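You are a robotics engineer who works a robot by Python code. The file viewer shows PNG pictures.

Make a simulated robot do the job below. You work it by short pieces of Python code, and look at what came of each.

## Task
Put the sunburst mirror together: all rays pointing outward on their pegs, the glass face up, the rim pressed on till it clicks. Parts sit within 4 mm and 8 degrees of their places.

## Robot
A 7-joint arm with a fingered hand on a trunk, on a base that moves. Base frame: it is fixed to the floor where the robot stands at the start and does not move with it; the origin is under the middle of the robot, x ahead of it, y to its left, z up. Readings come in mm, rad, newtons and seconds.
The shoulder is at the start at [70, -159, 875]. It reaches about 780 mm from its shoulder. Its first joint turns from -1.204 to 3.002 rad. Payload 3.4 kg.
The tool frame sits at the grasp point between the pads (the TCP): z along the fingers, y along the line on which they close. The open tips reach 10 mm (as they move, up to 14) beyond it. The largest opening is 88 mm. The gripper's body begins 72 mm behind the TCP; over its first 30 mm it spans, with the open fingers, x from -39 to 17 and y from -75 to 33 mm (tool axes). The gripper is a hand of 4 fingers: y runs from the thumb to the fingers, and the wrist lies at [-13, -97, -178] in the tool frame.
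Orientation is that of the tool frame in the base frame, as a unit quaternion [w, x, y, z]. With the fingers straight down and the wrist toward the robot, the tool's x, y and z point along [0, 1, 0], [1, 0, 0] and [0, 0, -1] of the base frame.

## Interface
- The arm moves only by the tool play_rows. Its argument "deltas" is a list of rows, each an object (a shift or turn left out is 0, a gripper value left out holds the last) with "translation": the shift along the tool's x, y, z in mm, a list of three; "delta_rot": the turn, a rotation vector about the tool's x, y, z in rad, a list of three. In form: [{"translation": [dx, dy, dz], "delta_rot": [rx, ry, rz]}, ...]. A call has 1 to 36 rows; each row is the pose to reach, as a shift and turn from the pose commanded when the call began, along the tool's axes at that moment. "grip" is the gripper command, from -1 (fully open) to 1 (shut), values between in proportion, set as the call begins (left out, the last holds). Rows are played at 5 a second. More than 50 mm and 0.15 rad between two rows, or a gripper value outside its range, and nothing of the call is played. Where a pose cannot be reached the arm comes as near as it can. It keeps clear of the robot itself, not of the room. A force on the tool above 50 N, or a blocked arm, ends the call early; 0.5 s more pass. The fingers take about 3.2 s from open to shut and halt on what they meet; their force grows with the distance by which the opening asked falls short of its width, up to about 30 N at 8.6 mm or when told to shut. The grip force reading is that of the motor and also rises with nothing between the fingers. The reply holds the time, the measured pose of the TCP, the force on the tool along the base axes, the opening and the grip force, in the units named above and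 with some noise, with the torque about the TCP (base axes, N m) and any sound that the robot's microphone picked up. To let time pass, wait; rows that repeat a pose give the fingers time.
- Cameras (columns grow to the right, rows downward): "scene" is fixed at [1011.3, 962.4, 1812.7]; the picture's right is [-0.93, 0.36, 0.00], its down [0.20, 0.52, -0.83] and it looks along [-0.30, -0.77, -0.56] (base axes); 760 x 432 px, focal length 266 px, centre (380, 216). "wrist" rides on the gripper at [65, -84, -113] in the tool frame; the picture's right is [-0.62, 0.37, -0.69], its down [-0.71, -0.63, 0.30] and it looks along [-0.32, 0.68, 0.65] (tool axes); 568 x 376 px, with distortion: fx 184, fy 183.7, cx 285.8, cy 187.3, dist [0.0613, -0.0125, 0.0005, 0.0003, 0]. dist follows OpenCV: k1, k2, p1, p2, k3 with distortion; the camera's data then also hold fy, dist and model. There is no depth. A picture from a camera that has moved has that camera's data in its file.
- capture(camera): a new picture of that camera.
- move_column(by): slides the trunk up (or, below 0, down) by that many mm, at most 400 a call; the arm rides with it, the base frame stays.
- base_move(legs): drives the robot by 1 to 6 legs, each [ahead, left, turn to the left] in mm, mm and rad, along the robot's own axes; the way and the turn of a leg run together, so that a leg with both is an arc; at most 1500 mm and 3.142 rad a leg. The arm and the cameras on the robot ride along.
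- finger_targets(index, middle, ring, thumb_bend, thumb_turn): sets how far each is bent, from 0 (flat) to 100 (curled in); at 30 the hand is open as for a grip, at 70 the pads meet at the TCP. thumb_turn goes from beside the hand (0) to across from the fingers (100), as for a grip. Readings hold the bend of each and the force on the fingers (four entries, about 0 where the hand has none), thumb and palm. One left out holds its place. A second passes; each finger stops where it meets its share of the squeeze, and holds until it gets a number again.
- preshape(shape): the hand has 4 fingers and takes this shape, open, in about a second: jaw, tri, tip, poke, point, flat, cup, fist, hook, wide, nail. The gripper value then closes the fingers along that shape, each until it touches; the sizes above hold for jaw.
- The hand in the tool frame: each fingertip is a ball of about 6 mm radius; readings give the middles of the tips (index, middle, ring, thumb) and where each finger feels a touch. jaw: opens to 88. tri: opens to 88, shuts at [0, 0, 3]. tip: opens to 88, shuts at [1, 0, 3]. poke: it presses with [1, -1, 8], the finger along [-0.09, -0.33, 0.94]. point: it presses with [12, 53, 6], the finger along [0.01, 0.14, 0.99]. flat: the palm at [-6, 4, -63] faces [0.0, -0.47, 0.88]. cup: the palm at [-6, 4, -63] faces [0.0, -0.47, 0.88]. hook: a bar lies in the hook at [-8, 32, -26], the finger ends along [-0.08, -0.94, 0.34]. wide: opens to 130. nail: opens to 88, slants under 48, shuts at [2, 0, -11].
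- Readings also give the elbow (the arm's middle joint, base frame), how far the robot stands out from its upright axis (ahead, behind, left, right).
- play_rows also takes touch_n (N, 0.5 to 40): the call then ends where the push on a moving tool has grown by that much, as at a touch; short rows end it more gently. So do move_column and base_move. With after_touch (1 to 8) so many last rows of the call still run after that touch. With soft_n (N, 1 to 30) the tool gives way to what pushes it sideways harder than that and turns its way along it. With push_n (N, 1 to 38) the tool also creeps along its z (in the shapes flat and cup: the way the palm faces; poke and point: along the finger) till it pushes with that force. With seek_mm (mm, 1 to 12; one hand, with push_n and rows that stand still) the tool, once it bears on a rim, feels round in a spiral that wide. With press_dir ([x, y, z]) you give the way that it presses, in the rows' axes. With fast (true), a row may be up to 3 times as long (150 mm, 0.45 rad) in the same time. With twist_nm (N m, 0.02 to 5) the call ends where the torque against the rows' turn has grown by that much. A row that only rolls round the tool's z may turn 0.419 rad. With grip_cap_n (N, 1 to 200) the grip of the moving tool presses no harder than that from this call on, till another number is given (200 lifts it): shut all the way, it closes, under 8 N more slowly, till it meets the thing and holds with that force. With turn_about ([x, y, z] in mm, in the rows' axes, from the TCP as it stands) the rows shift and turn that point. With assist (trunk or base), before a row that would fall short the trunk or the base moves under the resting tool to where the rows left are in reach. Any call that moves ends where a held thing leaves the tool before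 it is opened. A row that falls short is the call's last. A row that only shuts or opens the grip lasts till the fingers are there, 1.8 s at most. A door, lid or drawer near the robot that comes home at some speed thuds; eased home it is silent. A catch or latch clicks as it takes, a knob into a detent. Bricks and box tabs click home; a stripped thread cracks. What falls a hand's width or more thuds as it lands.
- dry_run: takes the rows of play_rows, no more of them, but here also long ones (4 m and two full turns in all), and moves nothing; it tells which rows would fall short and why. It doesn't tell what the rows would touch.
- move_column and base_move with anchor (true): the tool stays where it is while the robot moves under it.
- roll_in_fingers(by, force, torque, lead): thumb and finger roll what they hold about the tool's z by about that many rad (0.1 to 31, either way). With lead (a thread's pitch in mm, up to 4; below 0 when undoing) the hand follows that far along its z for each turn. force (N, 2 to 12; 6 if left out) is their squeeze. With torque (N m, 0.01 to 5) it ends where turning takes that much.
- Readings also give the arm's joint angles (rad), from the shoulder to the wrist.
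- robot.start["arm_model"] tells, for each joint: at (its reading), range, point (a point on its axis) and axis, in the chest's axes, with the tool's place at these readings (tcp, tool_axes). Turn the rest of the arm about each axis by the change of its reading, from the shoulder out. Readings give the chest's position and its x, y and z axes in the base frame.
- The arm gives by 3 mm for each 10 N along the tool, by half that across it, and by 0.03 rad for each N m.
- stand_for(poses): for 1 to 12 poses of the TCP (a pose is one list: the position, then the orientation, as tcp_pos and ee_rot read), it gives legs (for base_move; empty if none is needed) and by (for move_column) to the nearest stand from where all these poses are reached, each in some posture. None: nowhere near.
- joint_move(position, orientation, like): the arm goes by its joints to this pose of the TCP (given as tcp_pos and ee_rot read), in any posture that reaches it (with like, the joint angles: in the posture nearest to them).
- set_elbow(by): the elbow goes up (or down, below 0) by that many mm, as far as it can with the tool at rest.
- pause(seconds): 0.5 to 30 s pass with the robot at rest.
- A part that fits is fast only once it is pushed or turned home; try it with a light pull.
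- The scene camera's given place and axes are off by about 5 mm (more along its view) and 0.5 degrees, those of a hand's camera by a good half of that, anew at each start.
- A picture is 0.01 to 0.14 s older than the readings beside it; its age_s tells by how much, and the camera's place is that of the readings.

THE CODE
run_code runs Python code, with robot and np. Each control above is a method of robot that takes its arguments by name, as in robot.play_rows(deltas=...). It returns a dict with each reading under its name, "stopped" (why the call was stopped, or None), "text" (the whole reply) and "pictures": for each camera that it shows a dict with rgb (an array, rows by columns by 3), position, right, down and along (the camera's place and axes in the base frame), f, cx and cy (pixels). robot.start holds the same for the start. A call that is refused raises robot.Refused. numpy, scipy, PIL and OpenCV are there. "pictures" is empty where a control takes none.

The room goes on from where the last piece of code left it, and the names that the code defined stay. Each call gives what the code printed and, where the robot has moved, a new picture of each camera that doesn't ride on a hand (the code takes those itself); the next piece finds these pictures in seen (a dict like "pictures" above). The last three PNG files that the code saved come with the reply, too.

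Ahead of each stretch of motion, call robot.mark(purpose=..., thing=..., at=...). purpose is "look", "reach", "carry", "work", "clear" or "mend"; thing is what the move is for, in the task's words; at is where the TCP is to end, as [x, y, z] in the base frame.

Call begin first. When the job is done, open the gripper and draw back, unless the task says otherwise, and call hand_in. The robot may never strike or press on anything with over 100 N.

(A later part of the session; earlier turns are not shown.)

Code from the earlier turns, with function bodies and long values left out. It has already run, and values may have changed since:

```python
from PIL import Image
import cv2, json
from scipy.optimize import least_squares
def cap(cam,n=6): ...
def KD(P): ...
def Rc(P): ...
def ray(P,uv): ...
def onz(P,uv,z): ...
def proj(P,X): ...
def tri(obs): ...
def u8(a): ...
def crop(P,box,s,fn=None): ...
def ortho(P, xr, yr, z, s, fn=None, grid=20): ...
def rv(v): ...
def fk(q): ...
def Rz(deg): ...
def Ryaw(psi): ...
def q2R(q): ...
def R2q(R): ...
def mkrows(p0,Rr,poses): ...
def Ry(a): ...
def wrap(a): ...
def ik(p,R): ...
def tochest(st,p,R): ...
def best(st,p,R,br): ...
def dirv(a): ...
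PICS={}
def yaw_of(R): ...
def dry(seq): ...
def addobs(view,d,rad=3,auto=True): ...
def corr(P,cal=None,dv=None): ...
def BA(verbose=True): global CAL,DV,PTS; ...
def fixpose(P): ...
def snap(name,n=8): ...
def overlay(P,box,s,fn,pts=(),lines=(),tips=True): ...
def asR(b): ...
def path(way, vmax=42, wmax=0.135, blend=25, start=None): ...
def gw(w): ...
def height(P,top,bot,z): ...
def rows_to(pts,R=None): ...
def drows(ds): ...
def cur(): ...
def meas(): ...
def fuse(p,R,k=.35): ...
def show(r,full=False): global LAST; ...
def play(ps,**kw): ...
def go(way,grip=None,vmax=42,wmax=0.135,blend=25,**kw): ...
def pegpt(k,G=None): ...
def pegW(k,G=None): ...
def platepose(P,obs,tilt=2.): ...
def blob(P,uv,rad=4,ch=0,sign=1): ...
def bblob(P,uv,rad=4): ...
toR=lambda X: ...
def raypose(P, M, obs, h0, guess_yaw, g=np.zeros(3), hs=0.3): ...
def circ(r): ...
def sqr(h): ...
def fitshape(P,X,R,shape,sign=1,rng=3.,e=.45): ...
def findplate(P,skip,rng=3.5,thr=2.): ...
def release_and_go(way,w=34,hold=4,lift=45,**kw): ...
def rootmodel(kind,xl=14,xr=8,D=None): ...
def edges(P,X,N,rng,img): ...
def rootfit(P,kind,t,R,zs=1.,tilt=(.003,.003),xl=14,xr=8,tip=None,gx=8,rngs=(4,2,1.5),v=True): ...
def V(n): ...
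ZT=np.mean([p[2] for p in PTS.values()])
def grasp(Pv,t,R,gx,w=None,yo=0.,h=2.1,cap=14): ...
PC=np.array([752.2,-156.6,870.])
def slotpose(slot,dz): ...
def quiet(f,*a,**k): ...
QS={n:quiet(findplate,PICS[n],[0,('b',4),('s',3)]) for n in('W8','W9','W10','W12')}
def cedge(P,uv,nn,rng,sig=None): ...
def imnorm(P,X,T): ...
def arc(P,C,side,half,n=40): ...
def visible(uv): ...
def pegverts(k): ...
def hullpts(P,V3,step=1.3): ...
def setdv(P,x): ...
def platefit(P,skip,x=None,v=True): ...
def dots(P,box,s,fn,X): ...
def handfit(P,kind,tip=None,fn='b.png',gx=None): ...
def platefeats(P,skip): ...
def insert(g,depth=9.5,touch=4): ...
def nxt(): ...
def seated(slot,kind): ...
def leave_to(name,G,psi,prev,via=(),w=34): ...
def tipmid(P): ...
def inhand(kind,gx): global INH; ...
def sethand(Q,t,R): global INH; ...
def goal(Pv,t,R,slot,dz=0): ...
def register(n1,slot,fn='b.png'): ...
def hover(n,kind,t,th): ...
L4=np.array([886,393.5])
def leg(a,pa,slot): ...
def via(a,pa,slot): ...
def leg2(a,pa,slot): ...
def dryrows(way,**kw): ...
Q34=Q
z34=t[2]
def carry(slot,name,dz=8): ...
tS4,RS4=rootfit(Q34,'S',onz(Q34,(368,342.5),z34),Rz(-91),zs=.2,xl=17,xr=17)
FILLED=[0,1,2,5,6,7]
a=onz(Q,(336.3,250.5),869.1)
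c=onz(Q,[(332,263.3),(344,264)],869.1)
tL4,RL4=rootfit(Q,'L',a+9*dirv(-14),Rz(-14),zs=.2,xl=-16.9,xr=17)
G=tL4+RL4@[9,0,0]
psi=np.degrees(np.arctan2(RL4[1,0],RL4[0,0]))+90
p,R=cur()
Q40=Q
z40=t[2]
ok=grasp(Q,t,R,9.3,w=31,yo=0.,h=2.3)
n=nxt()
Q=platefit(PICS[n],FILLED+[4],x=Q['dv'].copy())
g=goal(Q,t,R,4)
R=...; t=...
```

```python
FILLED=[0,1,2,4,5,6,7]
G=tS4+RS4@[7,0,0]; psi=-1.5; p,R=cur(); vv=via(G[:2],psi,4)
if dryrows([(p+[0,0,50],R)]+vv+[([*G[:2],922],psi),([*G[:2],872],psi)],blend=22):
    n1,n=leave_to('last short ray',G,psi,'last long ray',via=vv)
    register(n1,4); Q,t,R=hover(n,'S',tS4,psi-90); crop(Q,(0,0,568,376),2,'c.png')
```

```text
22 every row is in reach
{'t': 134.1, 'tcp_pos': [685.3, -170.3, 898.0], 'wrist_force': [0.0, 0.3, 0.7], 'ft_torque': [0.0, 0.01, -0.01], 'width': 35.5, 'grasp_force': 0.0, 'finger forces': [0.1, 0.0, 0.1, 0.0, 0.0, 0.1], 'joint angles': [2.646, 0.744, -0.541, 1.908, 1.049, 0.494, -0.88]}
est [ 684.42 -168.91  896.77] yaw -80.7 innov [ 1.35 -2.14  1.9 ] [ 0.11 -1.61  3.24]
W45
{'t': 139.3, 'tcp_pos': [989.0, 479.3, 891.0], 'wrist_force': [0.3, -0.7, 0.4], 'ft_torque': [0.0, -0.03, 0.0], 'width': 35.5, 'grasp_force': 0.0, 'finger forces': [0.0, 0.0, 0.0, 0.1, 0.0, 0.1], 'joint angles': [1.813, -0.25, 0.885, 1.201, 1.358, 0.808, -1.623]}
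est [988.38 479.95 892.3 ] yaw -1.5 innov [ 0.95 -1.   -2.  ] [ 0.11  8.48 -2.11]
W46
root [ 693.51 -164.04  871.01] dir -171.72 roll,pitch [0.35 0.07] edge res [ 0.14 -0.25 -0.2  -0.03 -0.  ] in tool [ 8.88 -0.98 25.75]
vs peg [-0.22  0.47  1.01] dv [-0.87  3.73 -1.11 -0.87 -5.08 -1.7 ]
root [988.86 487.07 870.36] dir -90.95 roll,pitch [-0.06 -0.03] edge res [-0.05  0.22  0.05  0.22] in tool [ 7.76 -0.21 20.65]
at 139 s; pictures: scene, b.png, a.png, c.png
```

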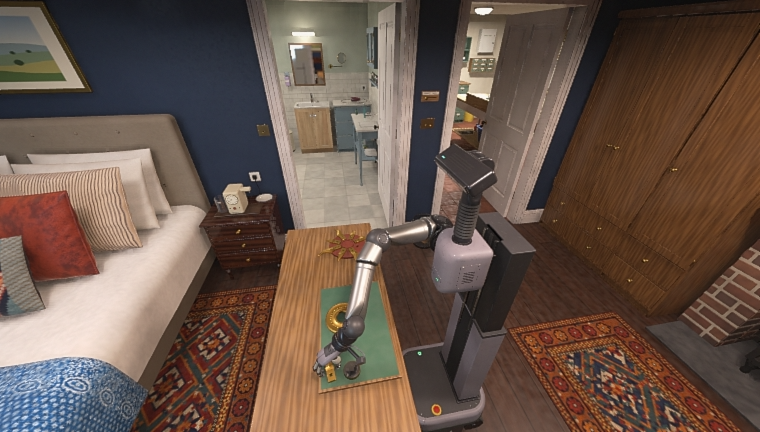

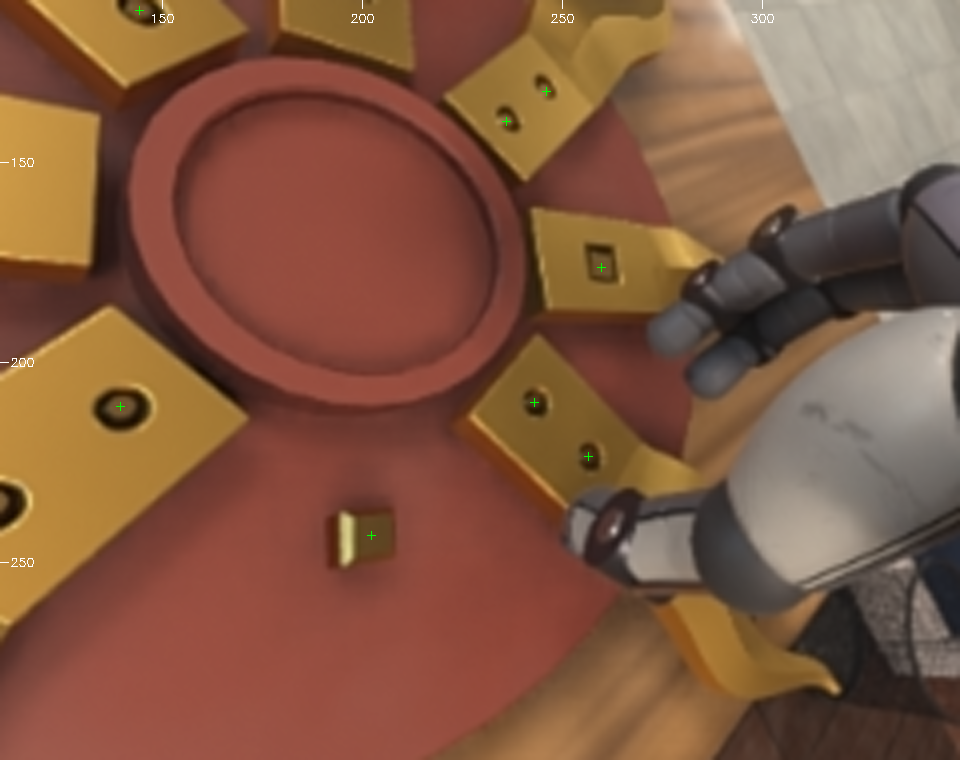

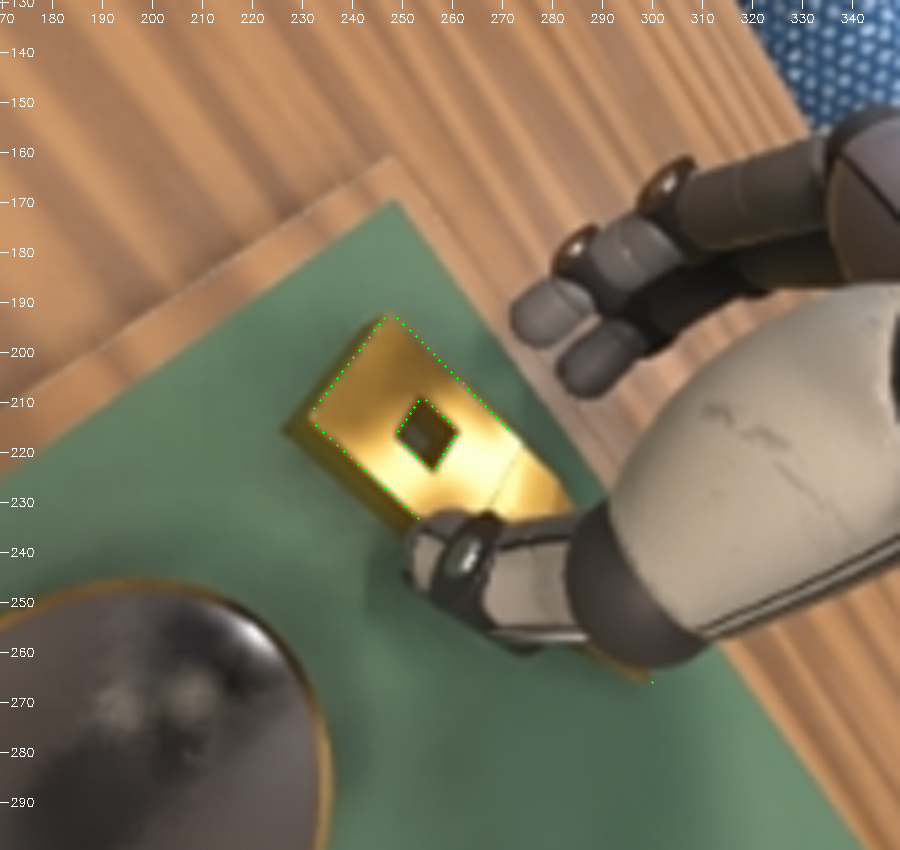

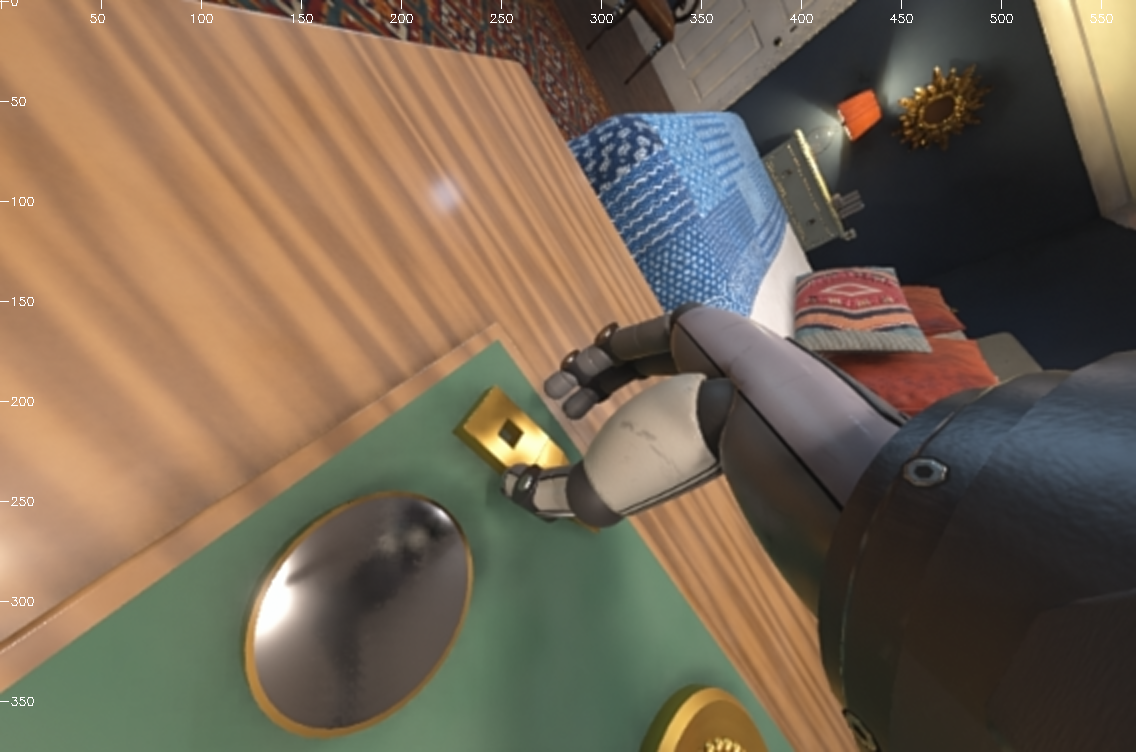

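```python
Q46=Q; z46=t[2]
_sp=slotpose
def slotpose(slot,dz):
    q,R=_sp(slot,dz); return q+[-.5,-2.8,0],R
ok=grasp(Q,t,R,7,yo=0.,h=2.1); print(ok)
if ok:
    inhand('S',7)
    if carry(3,'last short ray',dz=8):
        n=nxt(); Q=platefit(PICS[n],FILLED+[3],x=np.array([0,3,0,0,0,0.])); dots(Q,(60,70,300,320),4,'a.png',Q['X']); t,R=handfit(Q,'S'); g=goal(Q,t,R,3)
```

```text
move [ -0.26   0.77 -18.54]
{'t': 140.9, 'tcp_pos': [988.8, 481.0, 872.1], 'wrist_force': [-0.7, -0.1, -0.4], 'ft_torque': [-0.03, -0.02, 0.02], 'width': 35.5, 'grasp_force': 0.1, 'finger forces': [0.0, 0.0, 0.1, 0.0, 0.0, 0.1], 'joint angles': [1.775, -0.269, 0.855, 1.18, 1.319, 0.785, -1.593]}
est [988.36 480.82 873.18] yaw -1.0 innov [ 0.68  0.28 -1.66] [-2.79  4.28 -4.65]
{'t': 142.5, 'tcp_pos': [988.9, 480.9, 872.1], 'wrist_force': [0.5, 0.0, 0.8], 'mean force': [0.06, 0.17, 0.21], 'ft_torque': [0.02, 0.0, 0.0], 'width': 20.0, 'grasp_force': 13.7, 'finger forces': [5.9, 7.2, 0.0, 0.1, 12.9, 0.0], 'touch': [[8.2, 13.2, 2.5], [-6.8, 12.3, 3.6], None, [-0.4, -12.7, 2.0]], 'joint angles': [1.775, -0.269, 0.855, 1.18, 1.319, 0.785, -1.593]}
est [988.55 480.85 872.8 ] yaw -1.0 innov [ 0.54  0.08 -1.08] [-1.67  2.57 -2.79]
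True
W47
root [990.06 487.39 869.88] dir -91.86 roll,pitch [-0.04 -0.06] edge res [-0.07  0.38  0.05  0.15] in tool [6.52 1.03 2.2 ]
tipmid -0.6249999999999991
in hand shift [ 0.1  -0.13 -0.16] rpy [-0.22 -1.35 -0.42] res [-0.   -0.06 -0.09 -0.05 -0.11  0.2 ] tip [[315.68 267.55]]
22 every row is in reach
{'t': 148.3, 'tcp_pos': [701.6, -118.9, 886.5], 'wrist_force': [-0.1, 0.6, -0.7], 'ft_torque': [0.0, 0.01, -0.02], 'width': 20.6, 'grasp_force': 14.3, 'finger forces': [6.1, 6.8, 0.0, 0.1, 12.9, 0.0], 'touch': [[6.5, 11.8, 3.2], [-6.7, 12.6, 2.8], None, [0.4, -14.8, 2.0]], 'joint angles': [2.429, 0.958, 0.014, 1.775, 1.497, 1.255, -0.602]}
est [ 700.66 -118.92  888.26] yaw -126.5 innov [ 1.45  0.04 -2.71] [ 2.09 -2.53  3.37]
W48
plate dv [ 1.22  1.54  0.56  4.92  1.8  -3.26] mad 0.20 {'hif': -0.69, 'hin': -0.2, 'ho': -0.1, 'ray0': -0.19, 'ray1': 0.0, 'ray2': -0.05, 'ray4': 0.09, 'ray5': 0.2, 'ray6': 0.01, 'ray7': -0.0}
in hand shift [0.17 0.55 0.04] rpy [-0.12  0.28  0.16] res [0.1  0.04 0.   0.11 0.01 0.21] tip [[314.   267.36]]
move [-1.99 -0.24 -5.86] [-0.03  0.45 -0.18]
at 148 s; pictures: scene, c.png, a.png, b.png
```

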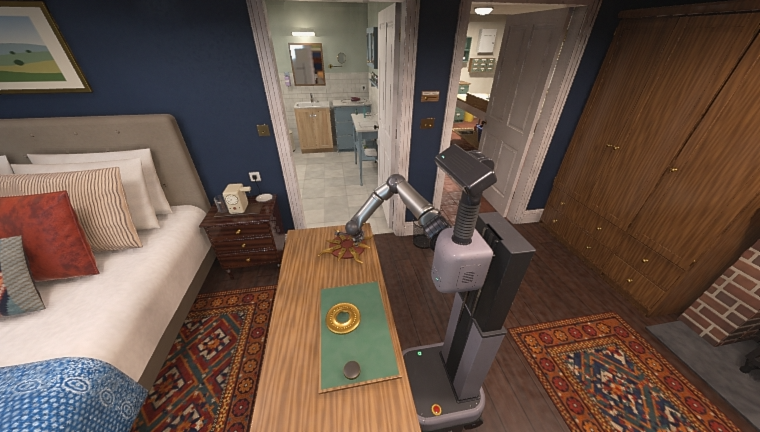

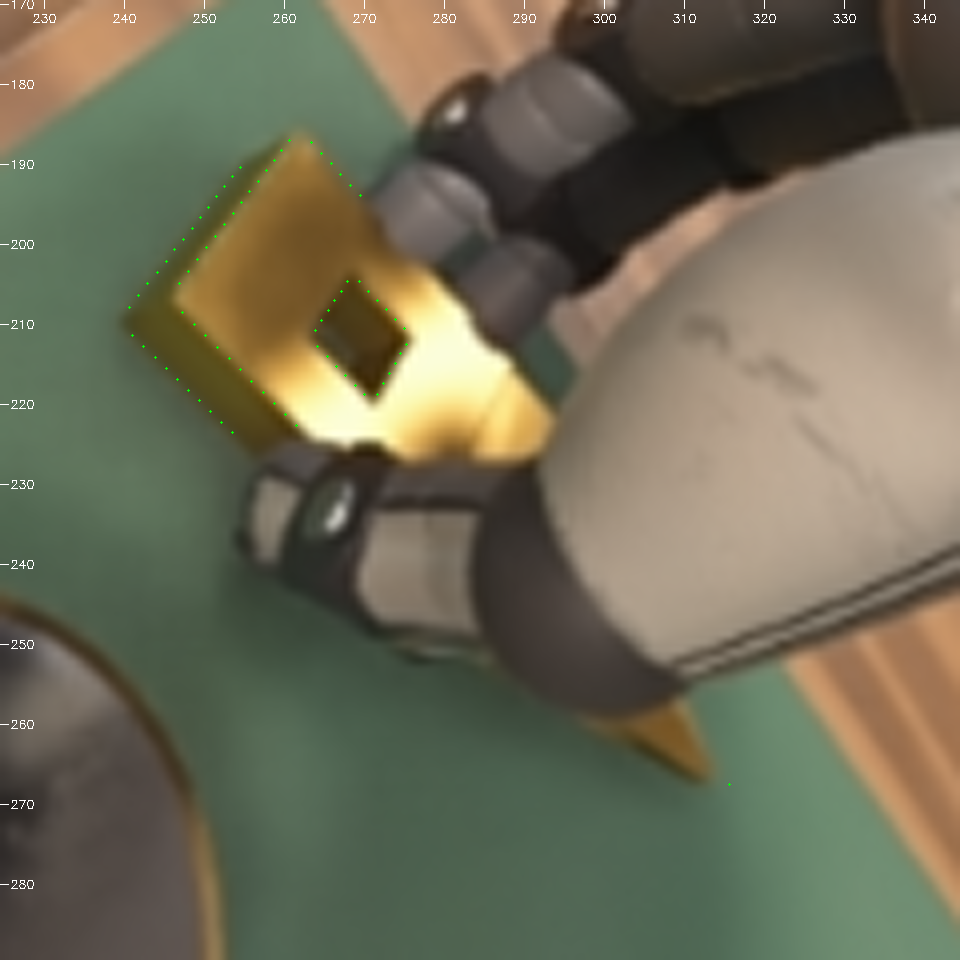

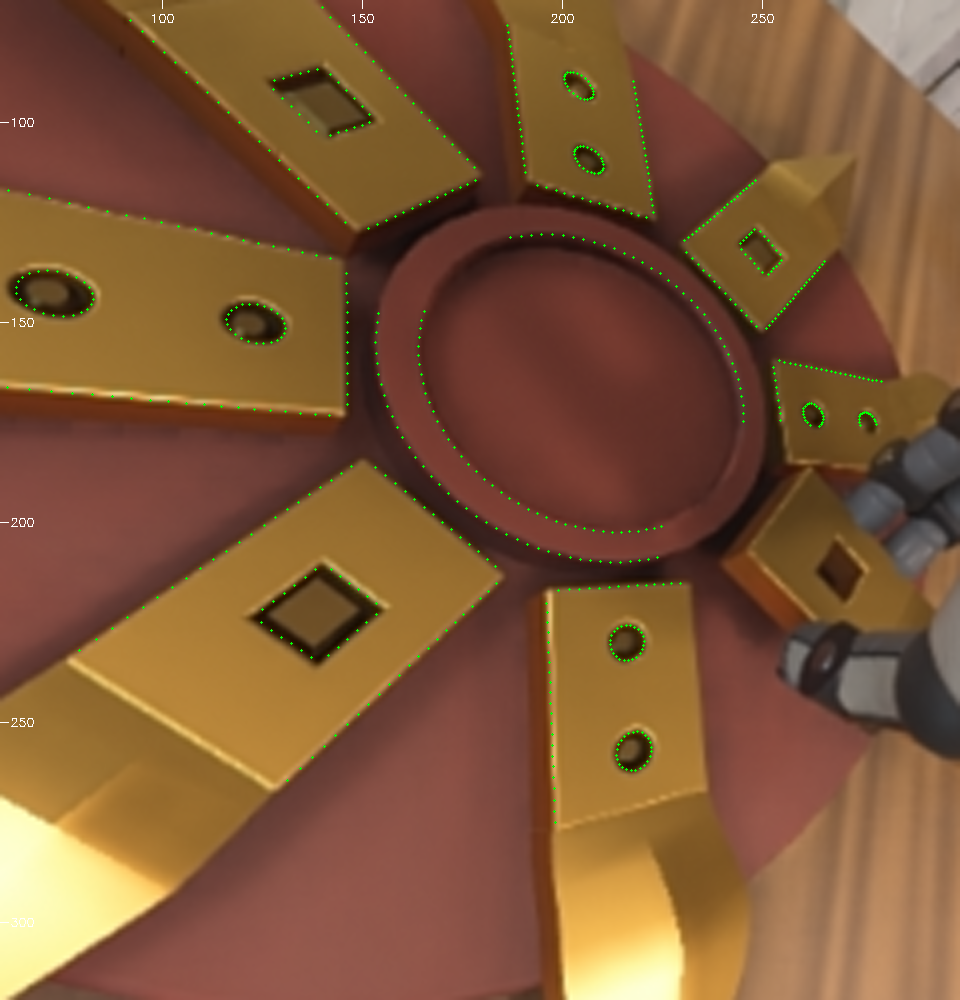

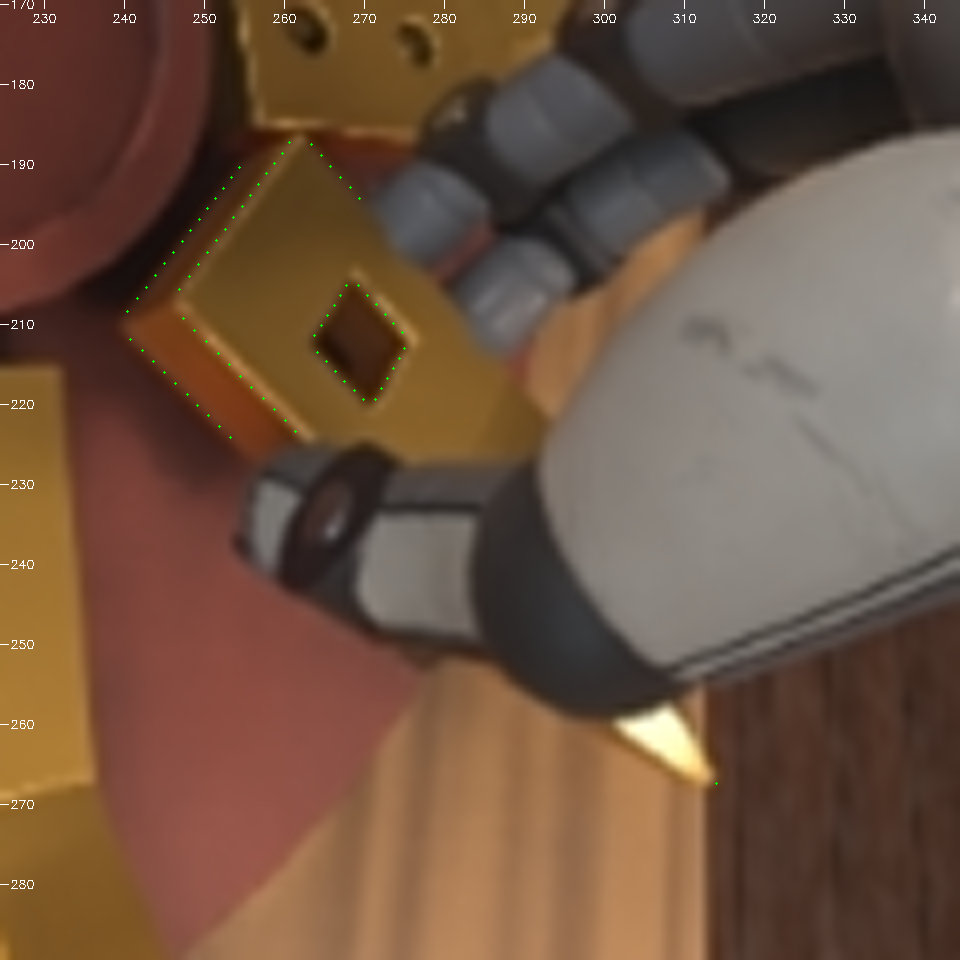

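```python
sethand(Q,t,R); insert(g); t,R=seated(3,'S')
a=[ortho(Q46,(880,965),(455,540),z46,6,None,10),ortho(corr(PICS['W47']),(880,965),(455,540),869.9,6,None,10)]
b=[ortho(Q34,(880,965),(455,540),z34,6,None,10),ortho(Q40,(880,965),(455,540),z40,6,None,10)]
Image.fromarray(np.vstack([np.hstack(a),np.hstack(b)])).save('c.png')
```

```text
{'t': 150.2, 'tcp_pos': [700.0, -120.1, 874.0], 'wrist_force': [0.0, -1.2, 3.2], 'ft_torque': [-0.02, 0.0, 0.01], 'width': 20.5, 'grasp_force': 14.2, 'finger forces': [6.8, 7.3, 0.1, 0.0, 14.2, 0.1], 'touch': [[6.6, 12.1, 3.9], [-6.4, 11.9, 2.8], None, [0.1, -14.7, 3.0]], 'joint angles': [2.367, 0.956, 0.037, 1.747, 1.497, 1.234, -0.592]}
est [ 699.13 -119.49  873.29] yaw -126.7 innov [ 1.33 -0.93  1.1 ] [ 5.46 -4.27 -1.22]
W49
in hand shift [0.13 0.46 0.07] rpy [0.29 0.45 0.47] res [ 0.1   0.26  0.1   0.1   0.29 -0.04] tip [[313.69 267.21]]
ray minus peg [ 0.22 -0.57  1.4 ] dir 0.14257340771212057
at 150 s; pictures: scene, b.png, a.png, c.png
```

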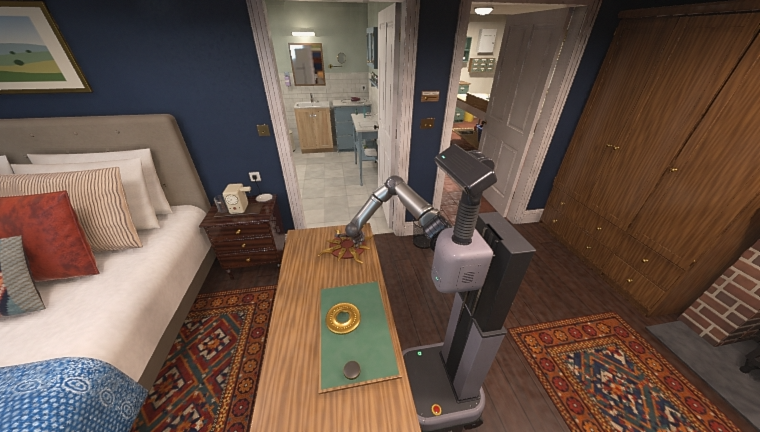

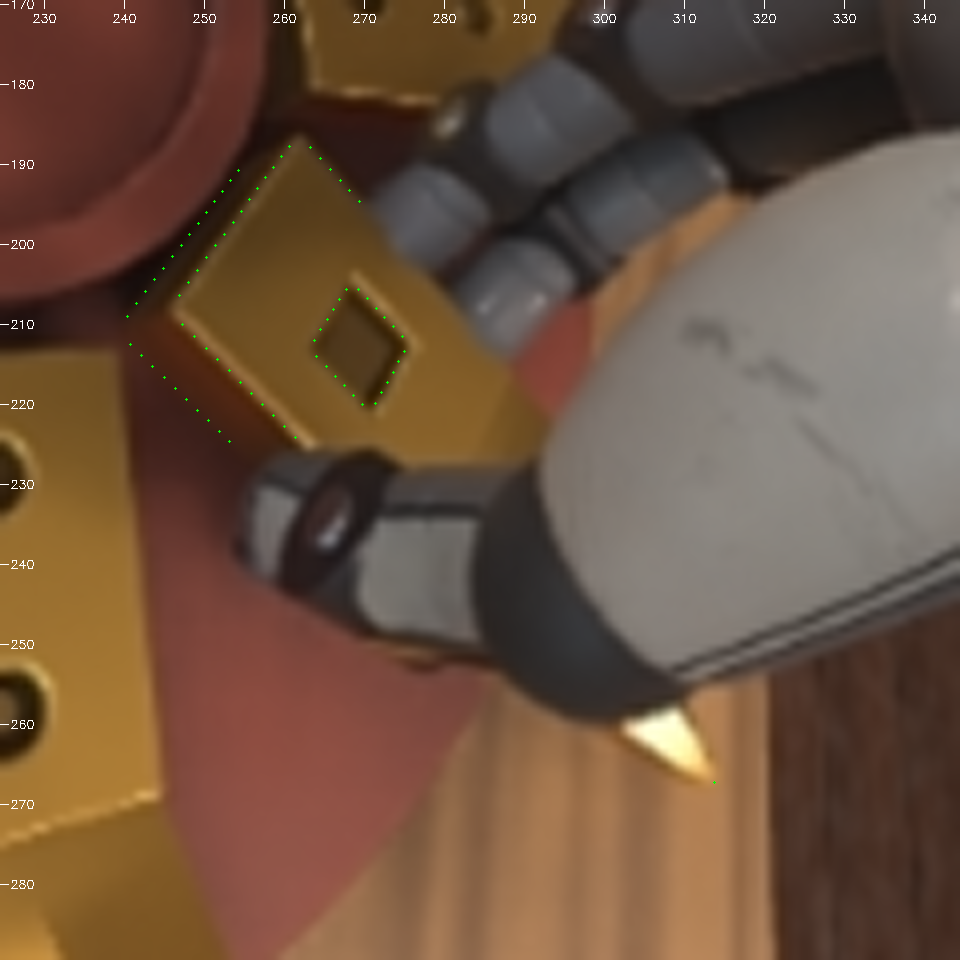

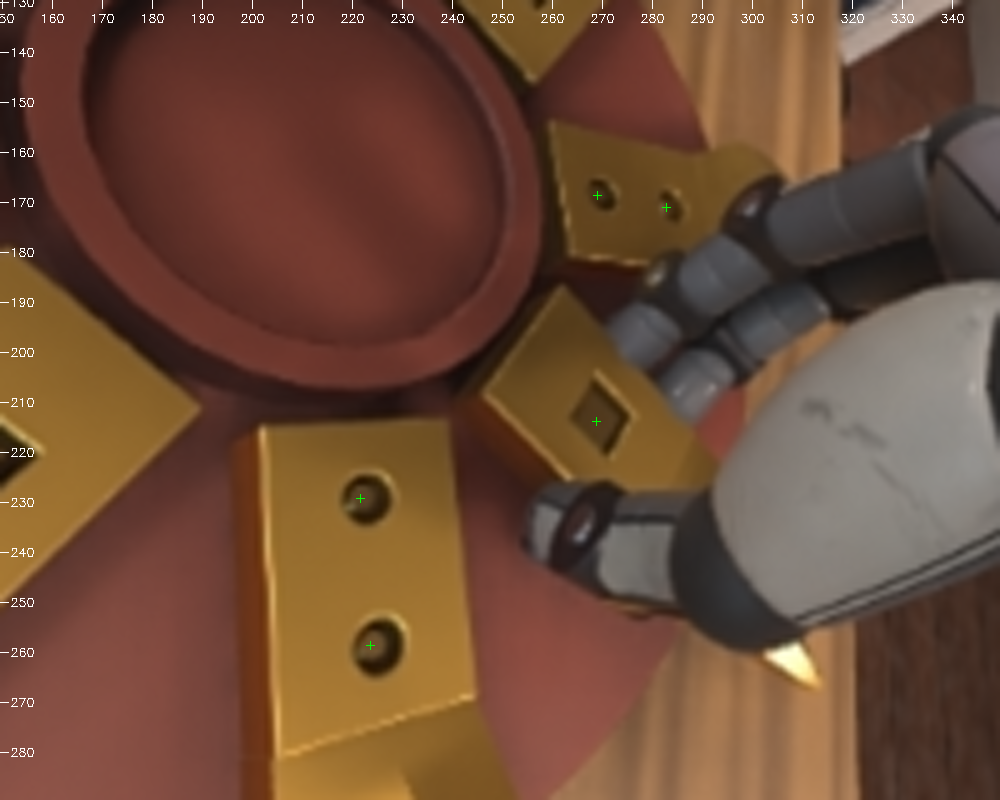

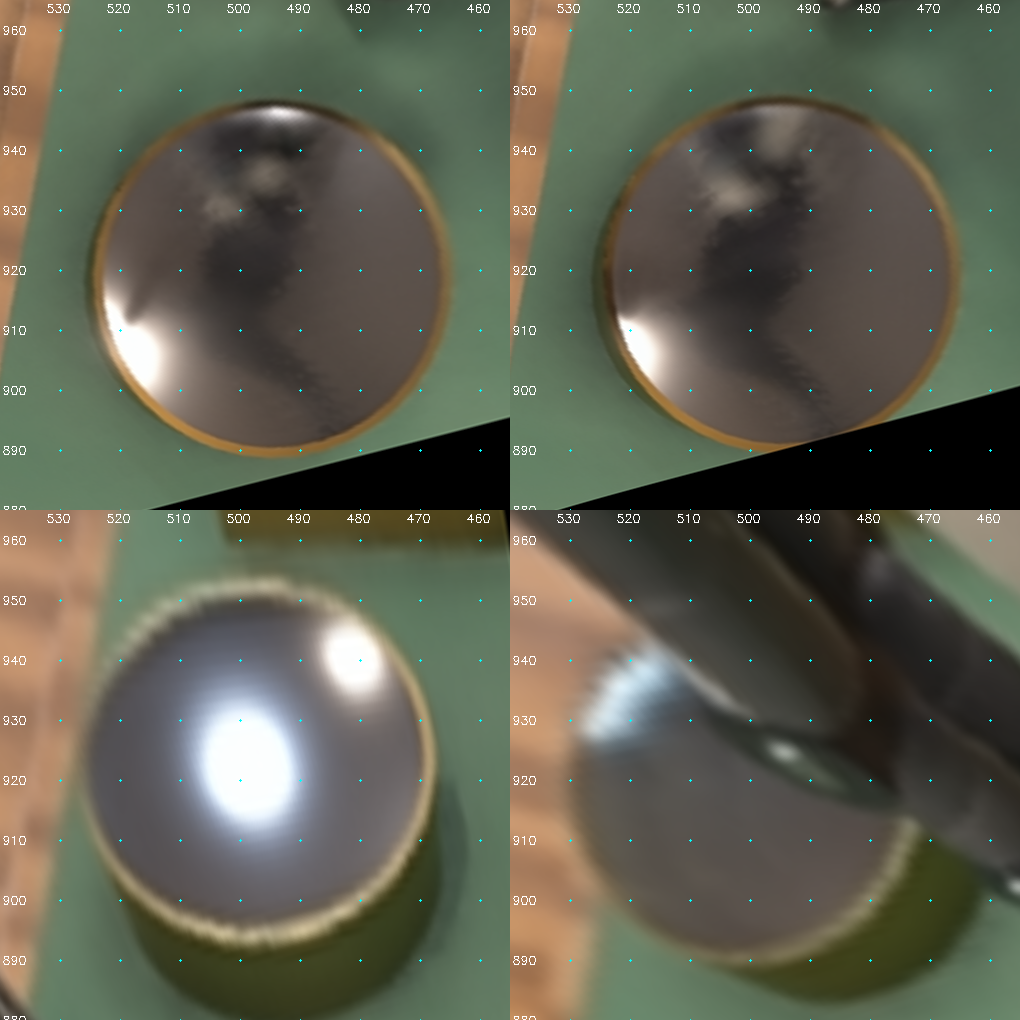

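```python
def circfit(items,x0,fix=None,rngs=(3,2,1.2),vis=lambda uv:(uv[:,0]>3)&(uv[:,1]>3)&(uv[:,1]<372)):
    # items: (P, zref, side, half); x = cx, cy, dz, r
    x=np.array(x0,float); sig=np.array(fix if fix is not None else [50,50,50,50.])
    for rng in rngs:
        E=[]
        for P,zr,side,half in items:
            C=np.array([x[0],x[1],zr+x[2]]); N=arc(P,C,side,half,70); uv,nn=imnorm(P,C+N*x[3],np.cross([0,0,1.],N)); k=vis(uv); e,st=cedge(P,uv[k],nn[k],rng); E.append((P,zr,N[k],e,nn[k]))
        f=lambda x:np.r_[np.concatenate([((proj(P,[x[0],x[1],zr+x[2]]+N*x[3])-e)*nn).sum(1) for P,zr,N,e,nn in E])/.4,(x-x0)/sig]
        s=least_squares(f,x,loss='cauchy'); x=s.x
    print('circ',x,'mad',np.median(np.abs(s.fun))*.4); return x
xg=circfit([(Q46,z46,'near',180),(Q34,z34,'near',85),(Q40,z40,'near',70)],[918.7,494.7,4,29])
xb=circfit([(Q34,z34,'near',70),(Q40,z40,'near',60)],[*xg[:2],-9,xg[3]],[.01,.01,50,.01])
for nm in('W9','W10'): circfit([(QS[nm],PC[2],'far',40)],[*PC[:2],-3,30],[.01,.01,50,.01],rngs=(1.2,1)); circfit([(QS[nm],PC[2],'far',40)],[*PC[:2],1,30],[.01,.01,50,.01],rngs=(1.2,1))
crop(PICS['W14'],(255,65,365,180),9,'a.png'); crop(PICS['W25'],(255,80,375,220),8,'b.png'); crop(PICS['W29'],(300,265,420,376),8,'c.png')
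```

```text
circ [918.32 495.77   2.96  29.12] mad 0.28932679080552026
circ [918.32 495.77  -8.78  29.12] mad 0.30196037595667513
circ [ 752.2  -156.6    -3.57   30.  ] mad 0.022650863628667774
circ [ 752.2  -156.6     1.32   30.  ] mad 0.07220547911395239
circ [ 752.2  -156.6    -3.56   30.  ] mad 0.03915457281421277
circ [ 752.2  -156.6     1.38   30.  ] mad 0.05802672898484221
at 150 s; pictures: a.png, b.png, c.png
```

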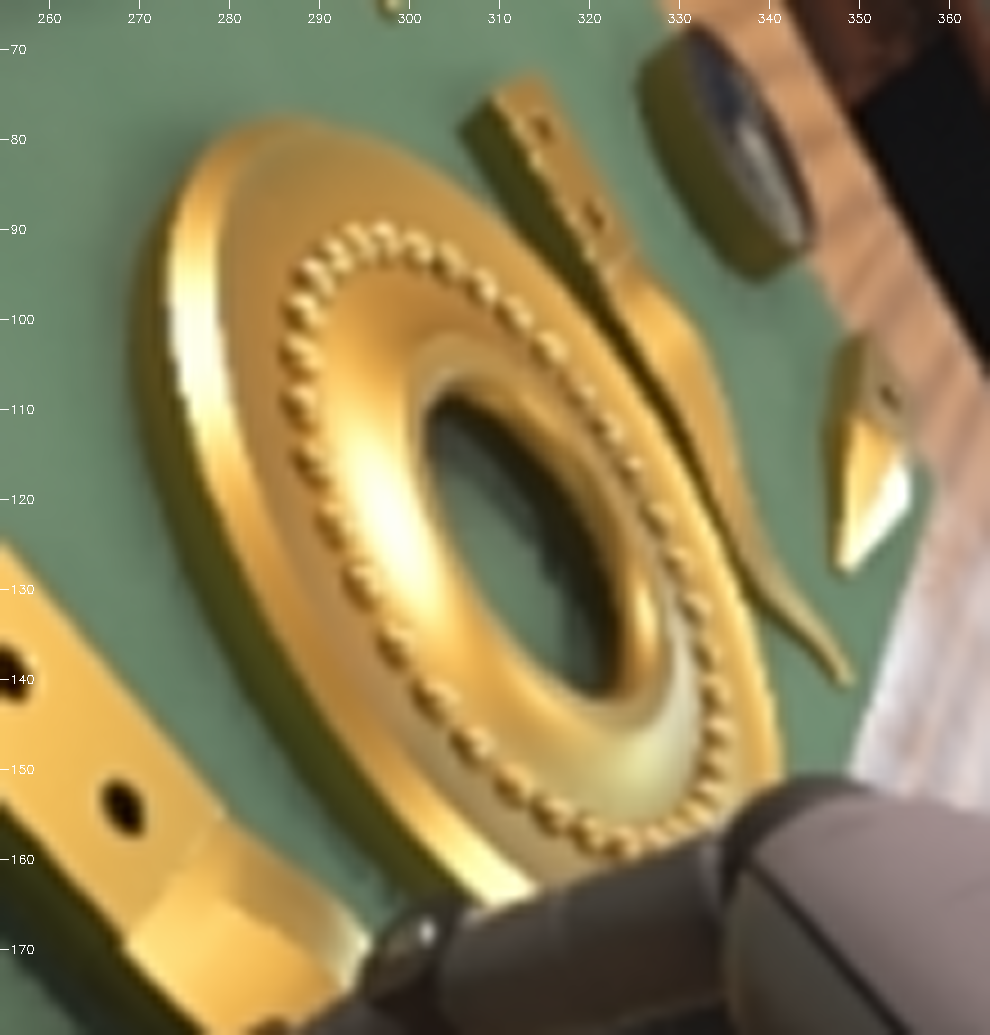

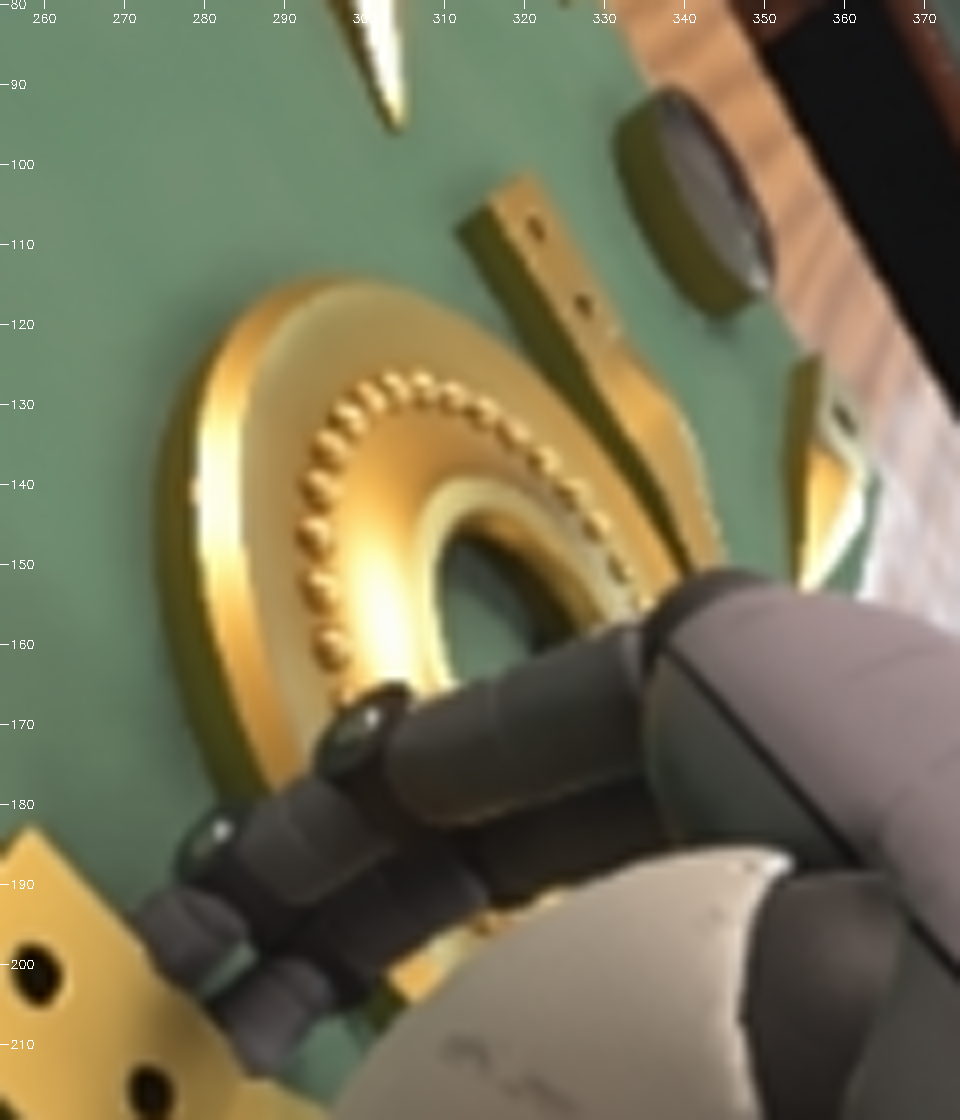

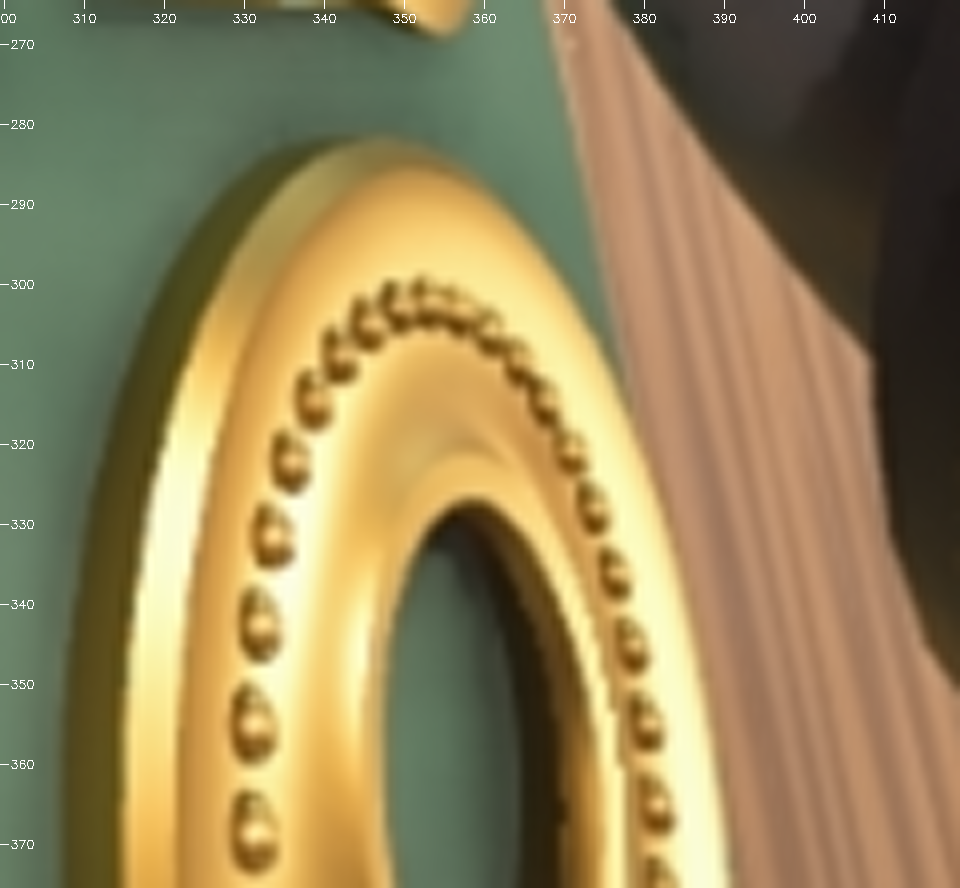

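```python
RV={'W2':(V('W2'),ZT),'W14':(V('W14'),ZT),'W25':(corr(PICS['W25']),870.27),'W29':(corr(PICS['W29']),869.15),'W40':(Q40,z40),'W4':(V('W4'),ZT),'W0':(V('W0'),ZT),'W13':(V('W13'),ZT)}
ims=[ortho(P,(810,980),(200,370),z,3,None,20) for P,z in list(RV.values())[:6]]
Image.fromarray(np.vstack([np.hstack(ims[:3]),np.hstack(ims[3:])])).save('a.png')
# section through the rim's axis and the camera: paint each sight line with its colour
RC=np.array([896,285.])
def section(P,zr,C=RC,s=8):
    d=C-P['position'][:2]; d/=np.linalg.norm(d); r=np.arange(-85,85,1/s); h=np.arange(24,-4,-1/s); Rr,H=np.meshgrid(r,h)
    uv=proj(P,np.c_[C[0]+Rr.ravel()*d[0],C[1]+Rr.ravel()*d[1],zr-9+H.ravel()]).reshape(*H.shape,2).astype(np.float32)
    im=u8(cv2.remap(P['rgb'].astype(np.float32),uv[...,0],uv[...,1],cv2.INTER_CUBIC)).copy()
    for a in range(-80,81,10):
        cv2.putText(im,str(a),(int((a+85)*s)-8,12),0,.4,(255,255,255),1)
        for b in range(0,21,5): cv2.circle(im,(int((a+85)*s),int((24-b)*s)),1,(0,255,255),-1)
    return im
Image.fromarray(np.vstack([section(*RV[k]) for k in('W2','W4','W14','W13','W29','W40')])).save('b.png')
```

```text
at 150 s; pictures: a.png, b.png
```

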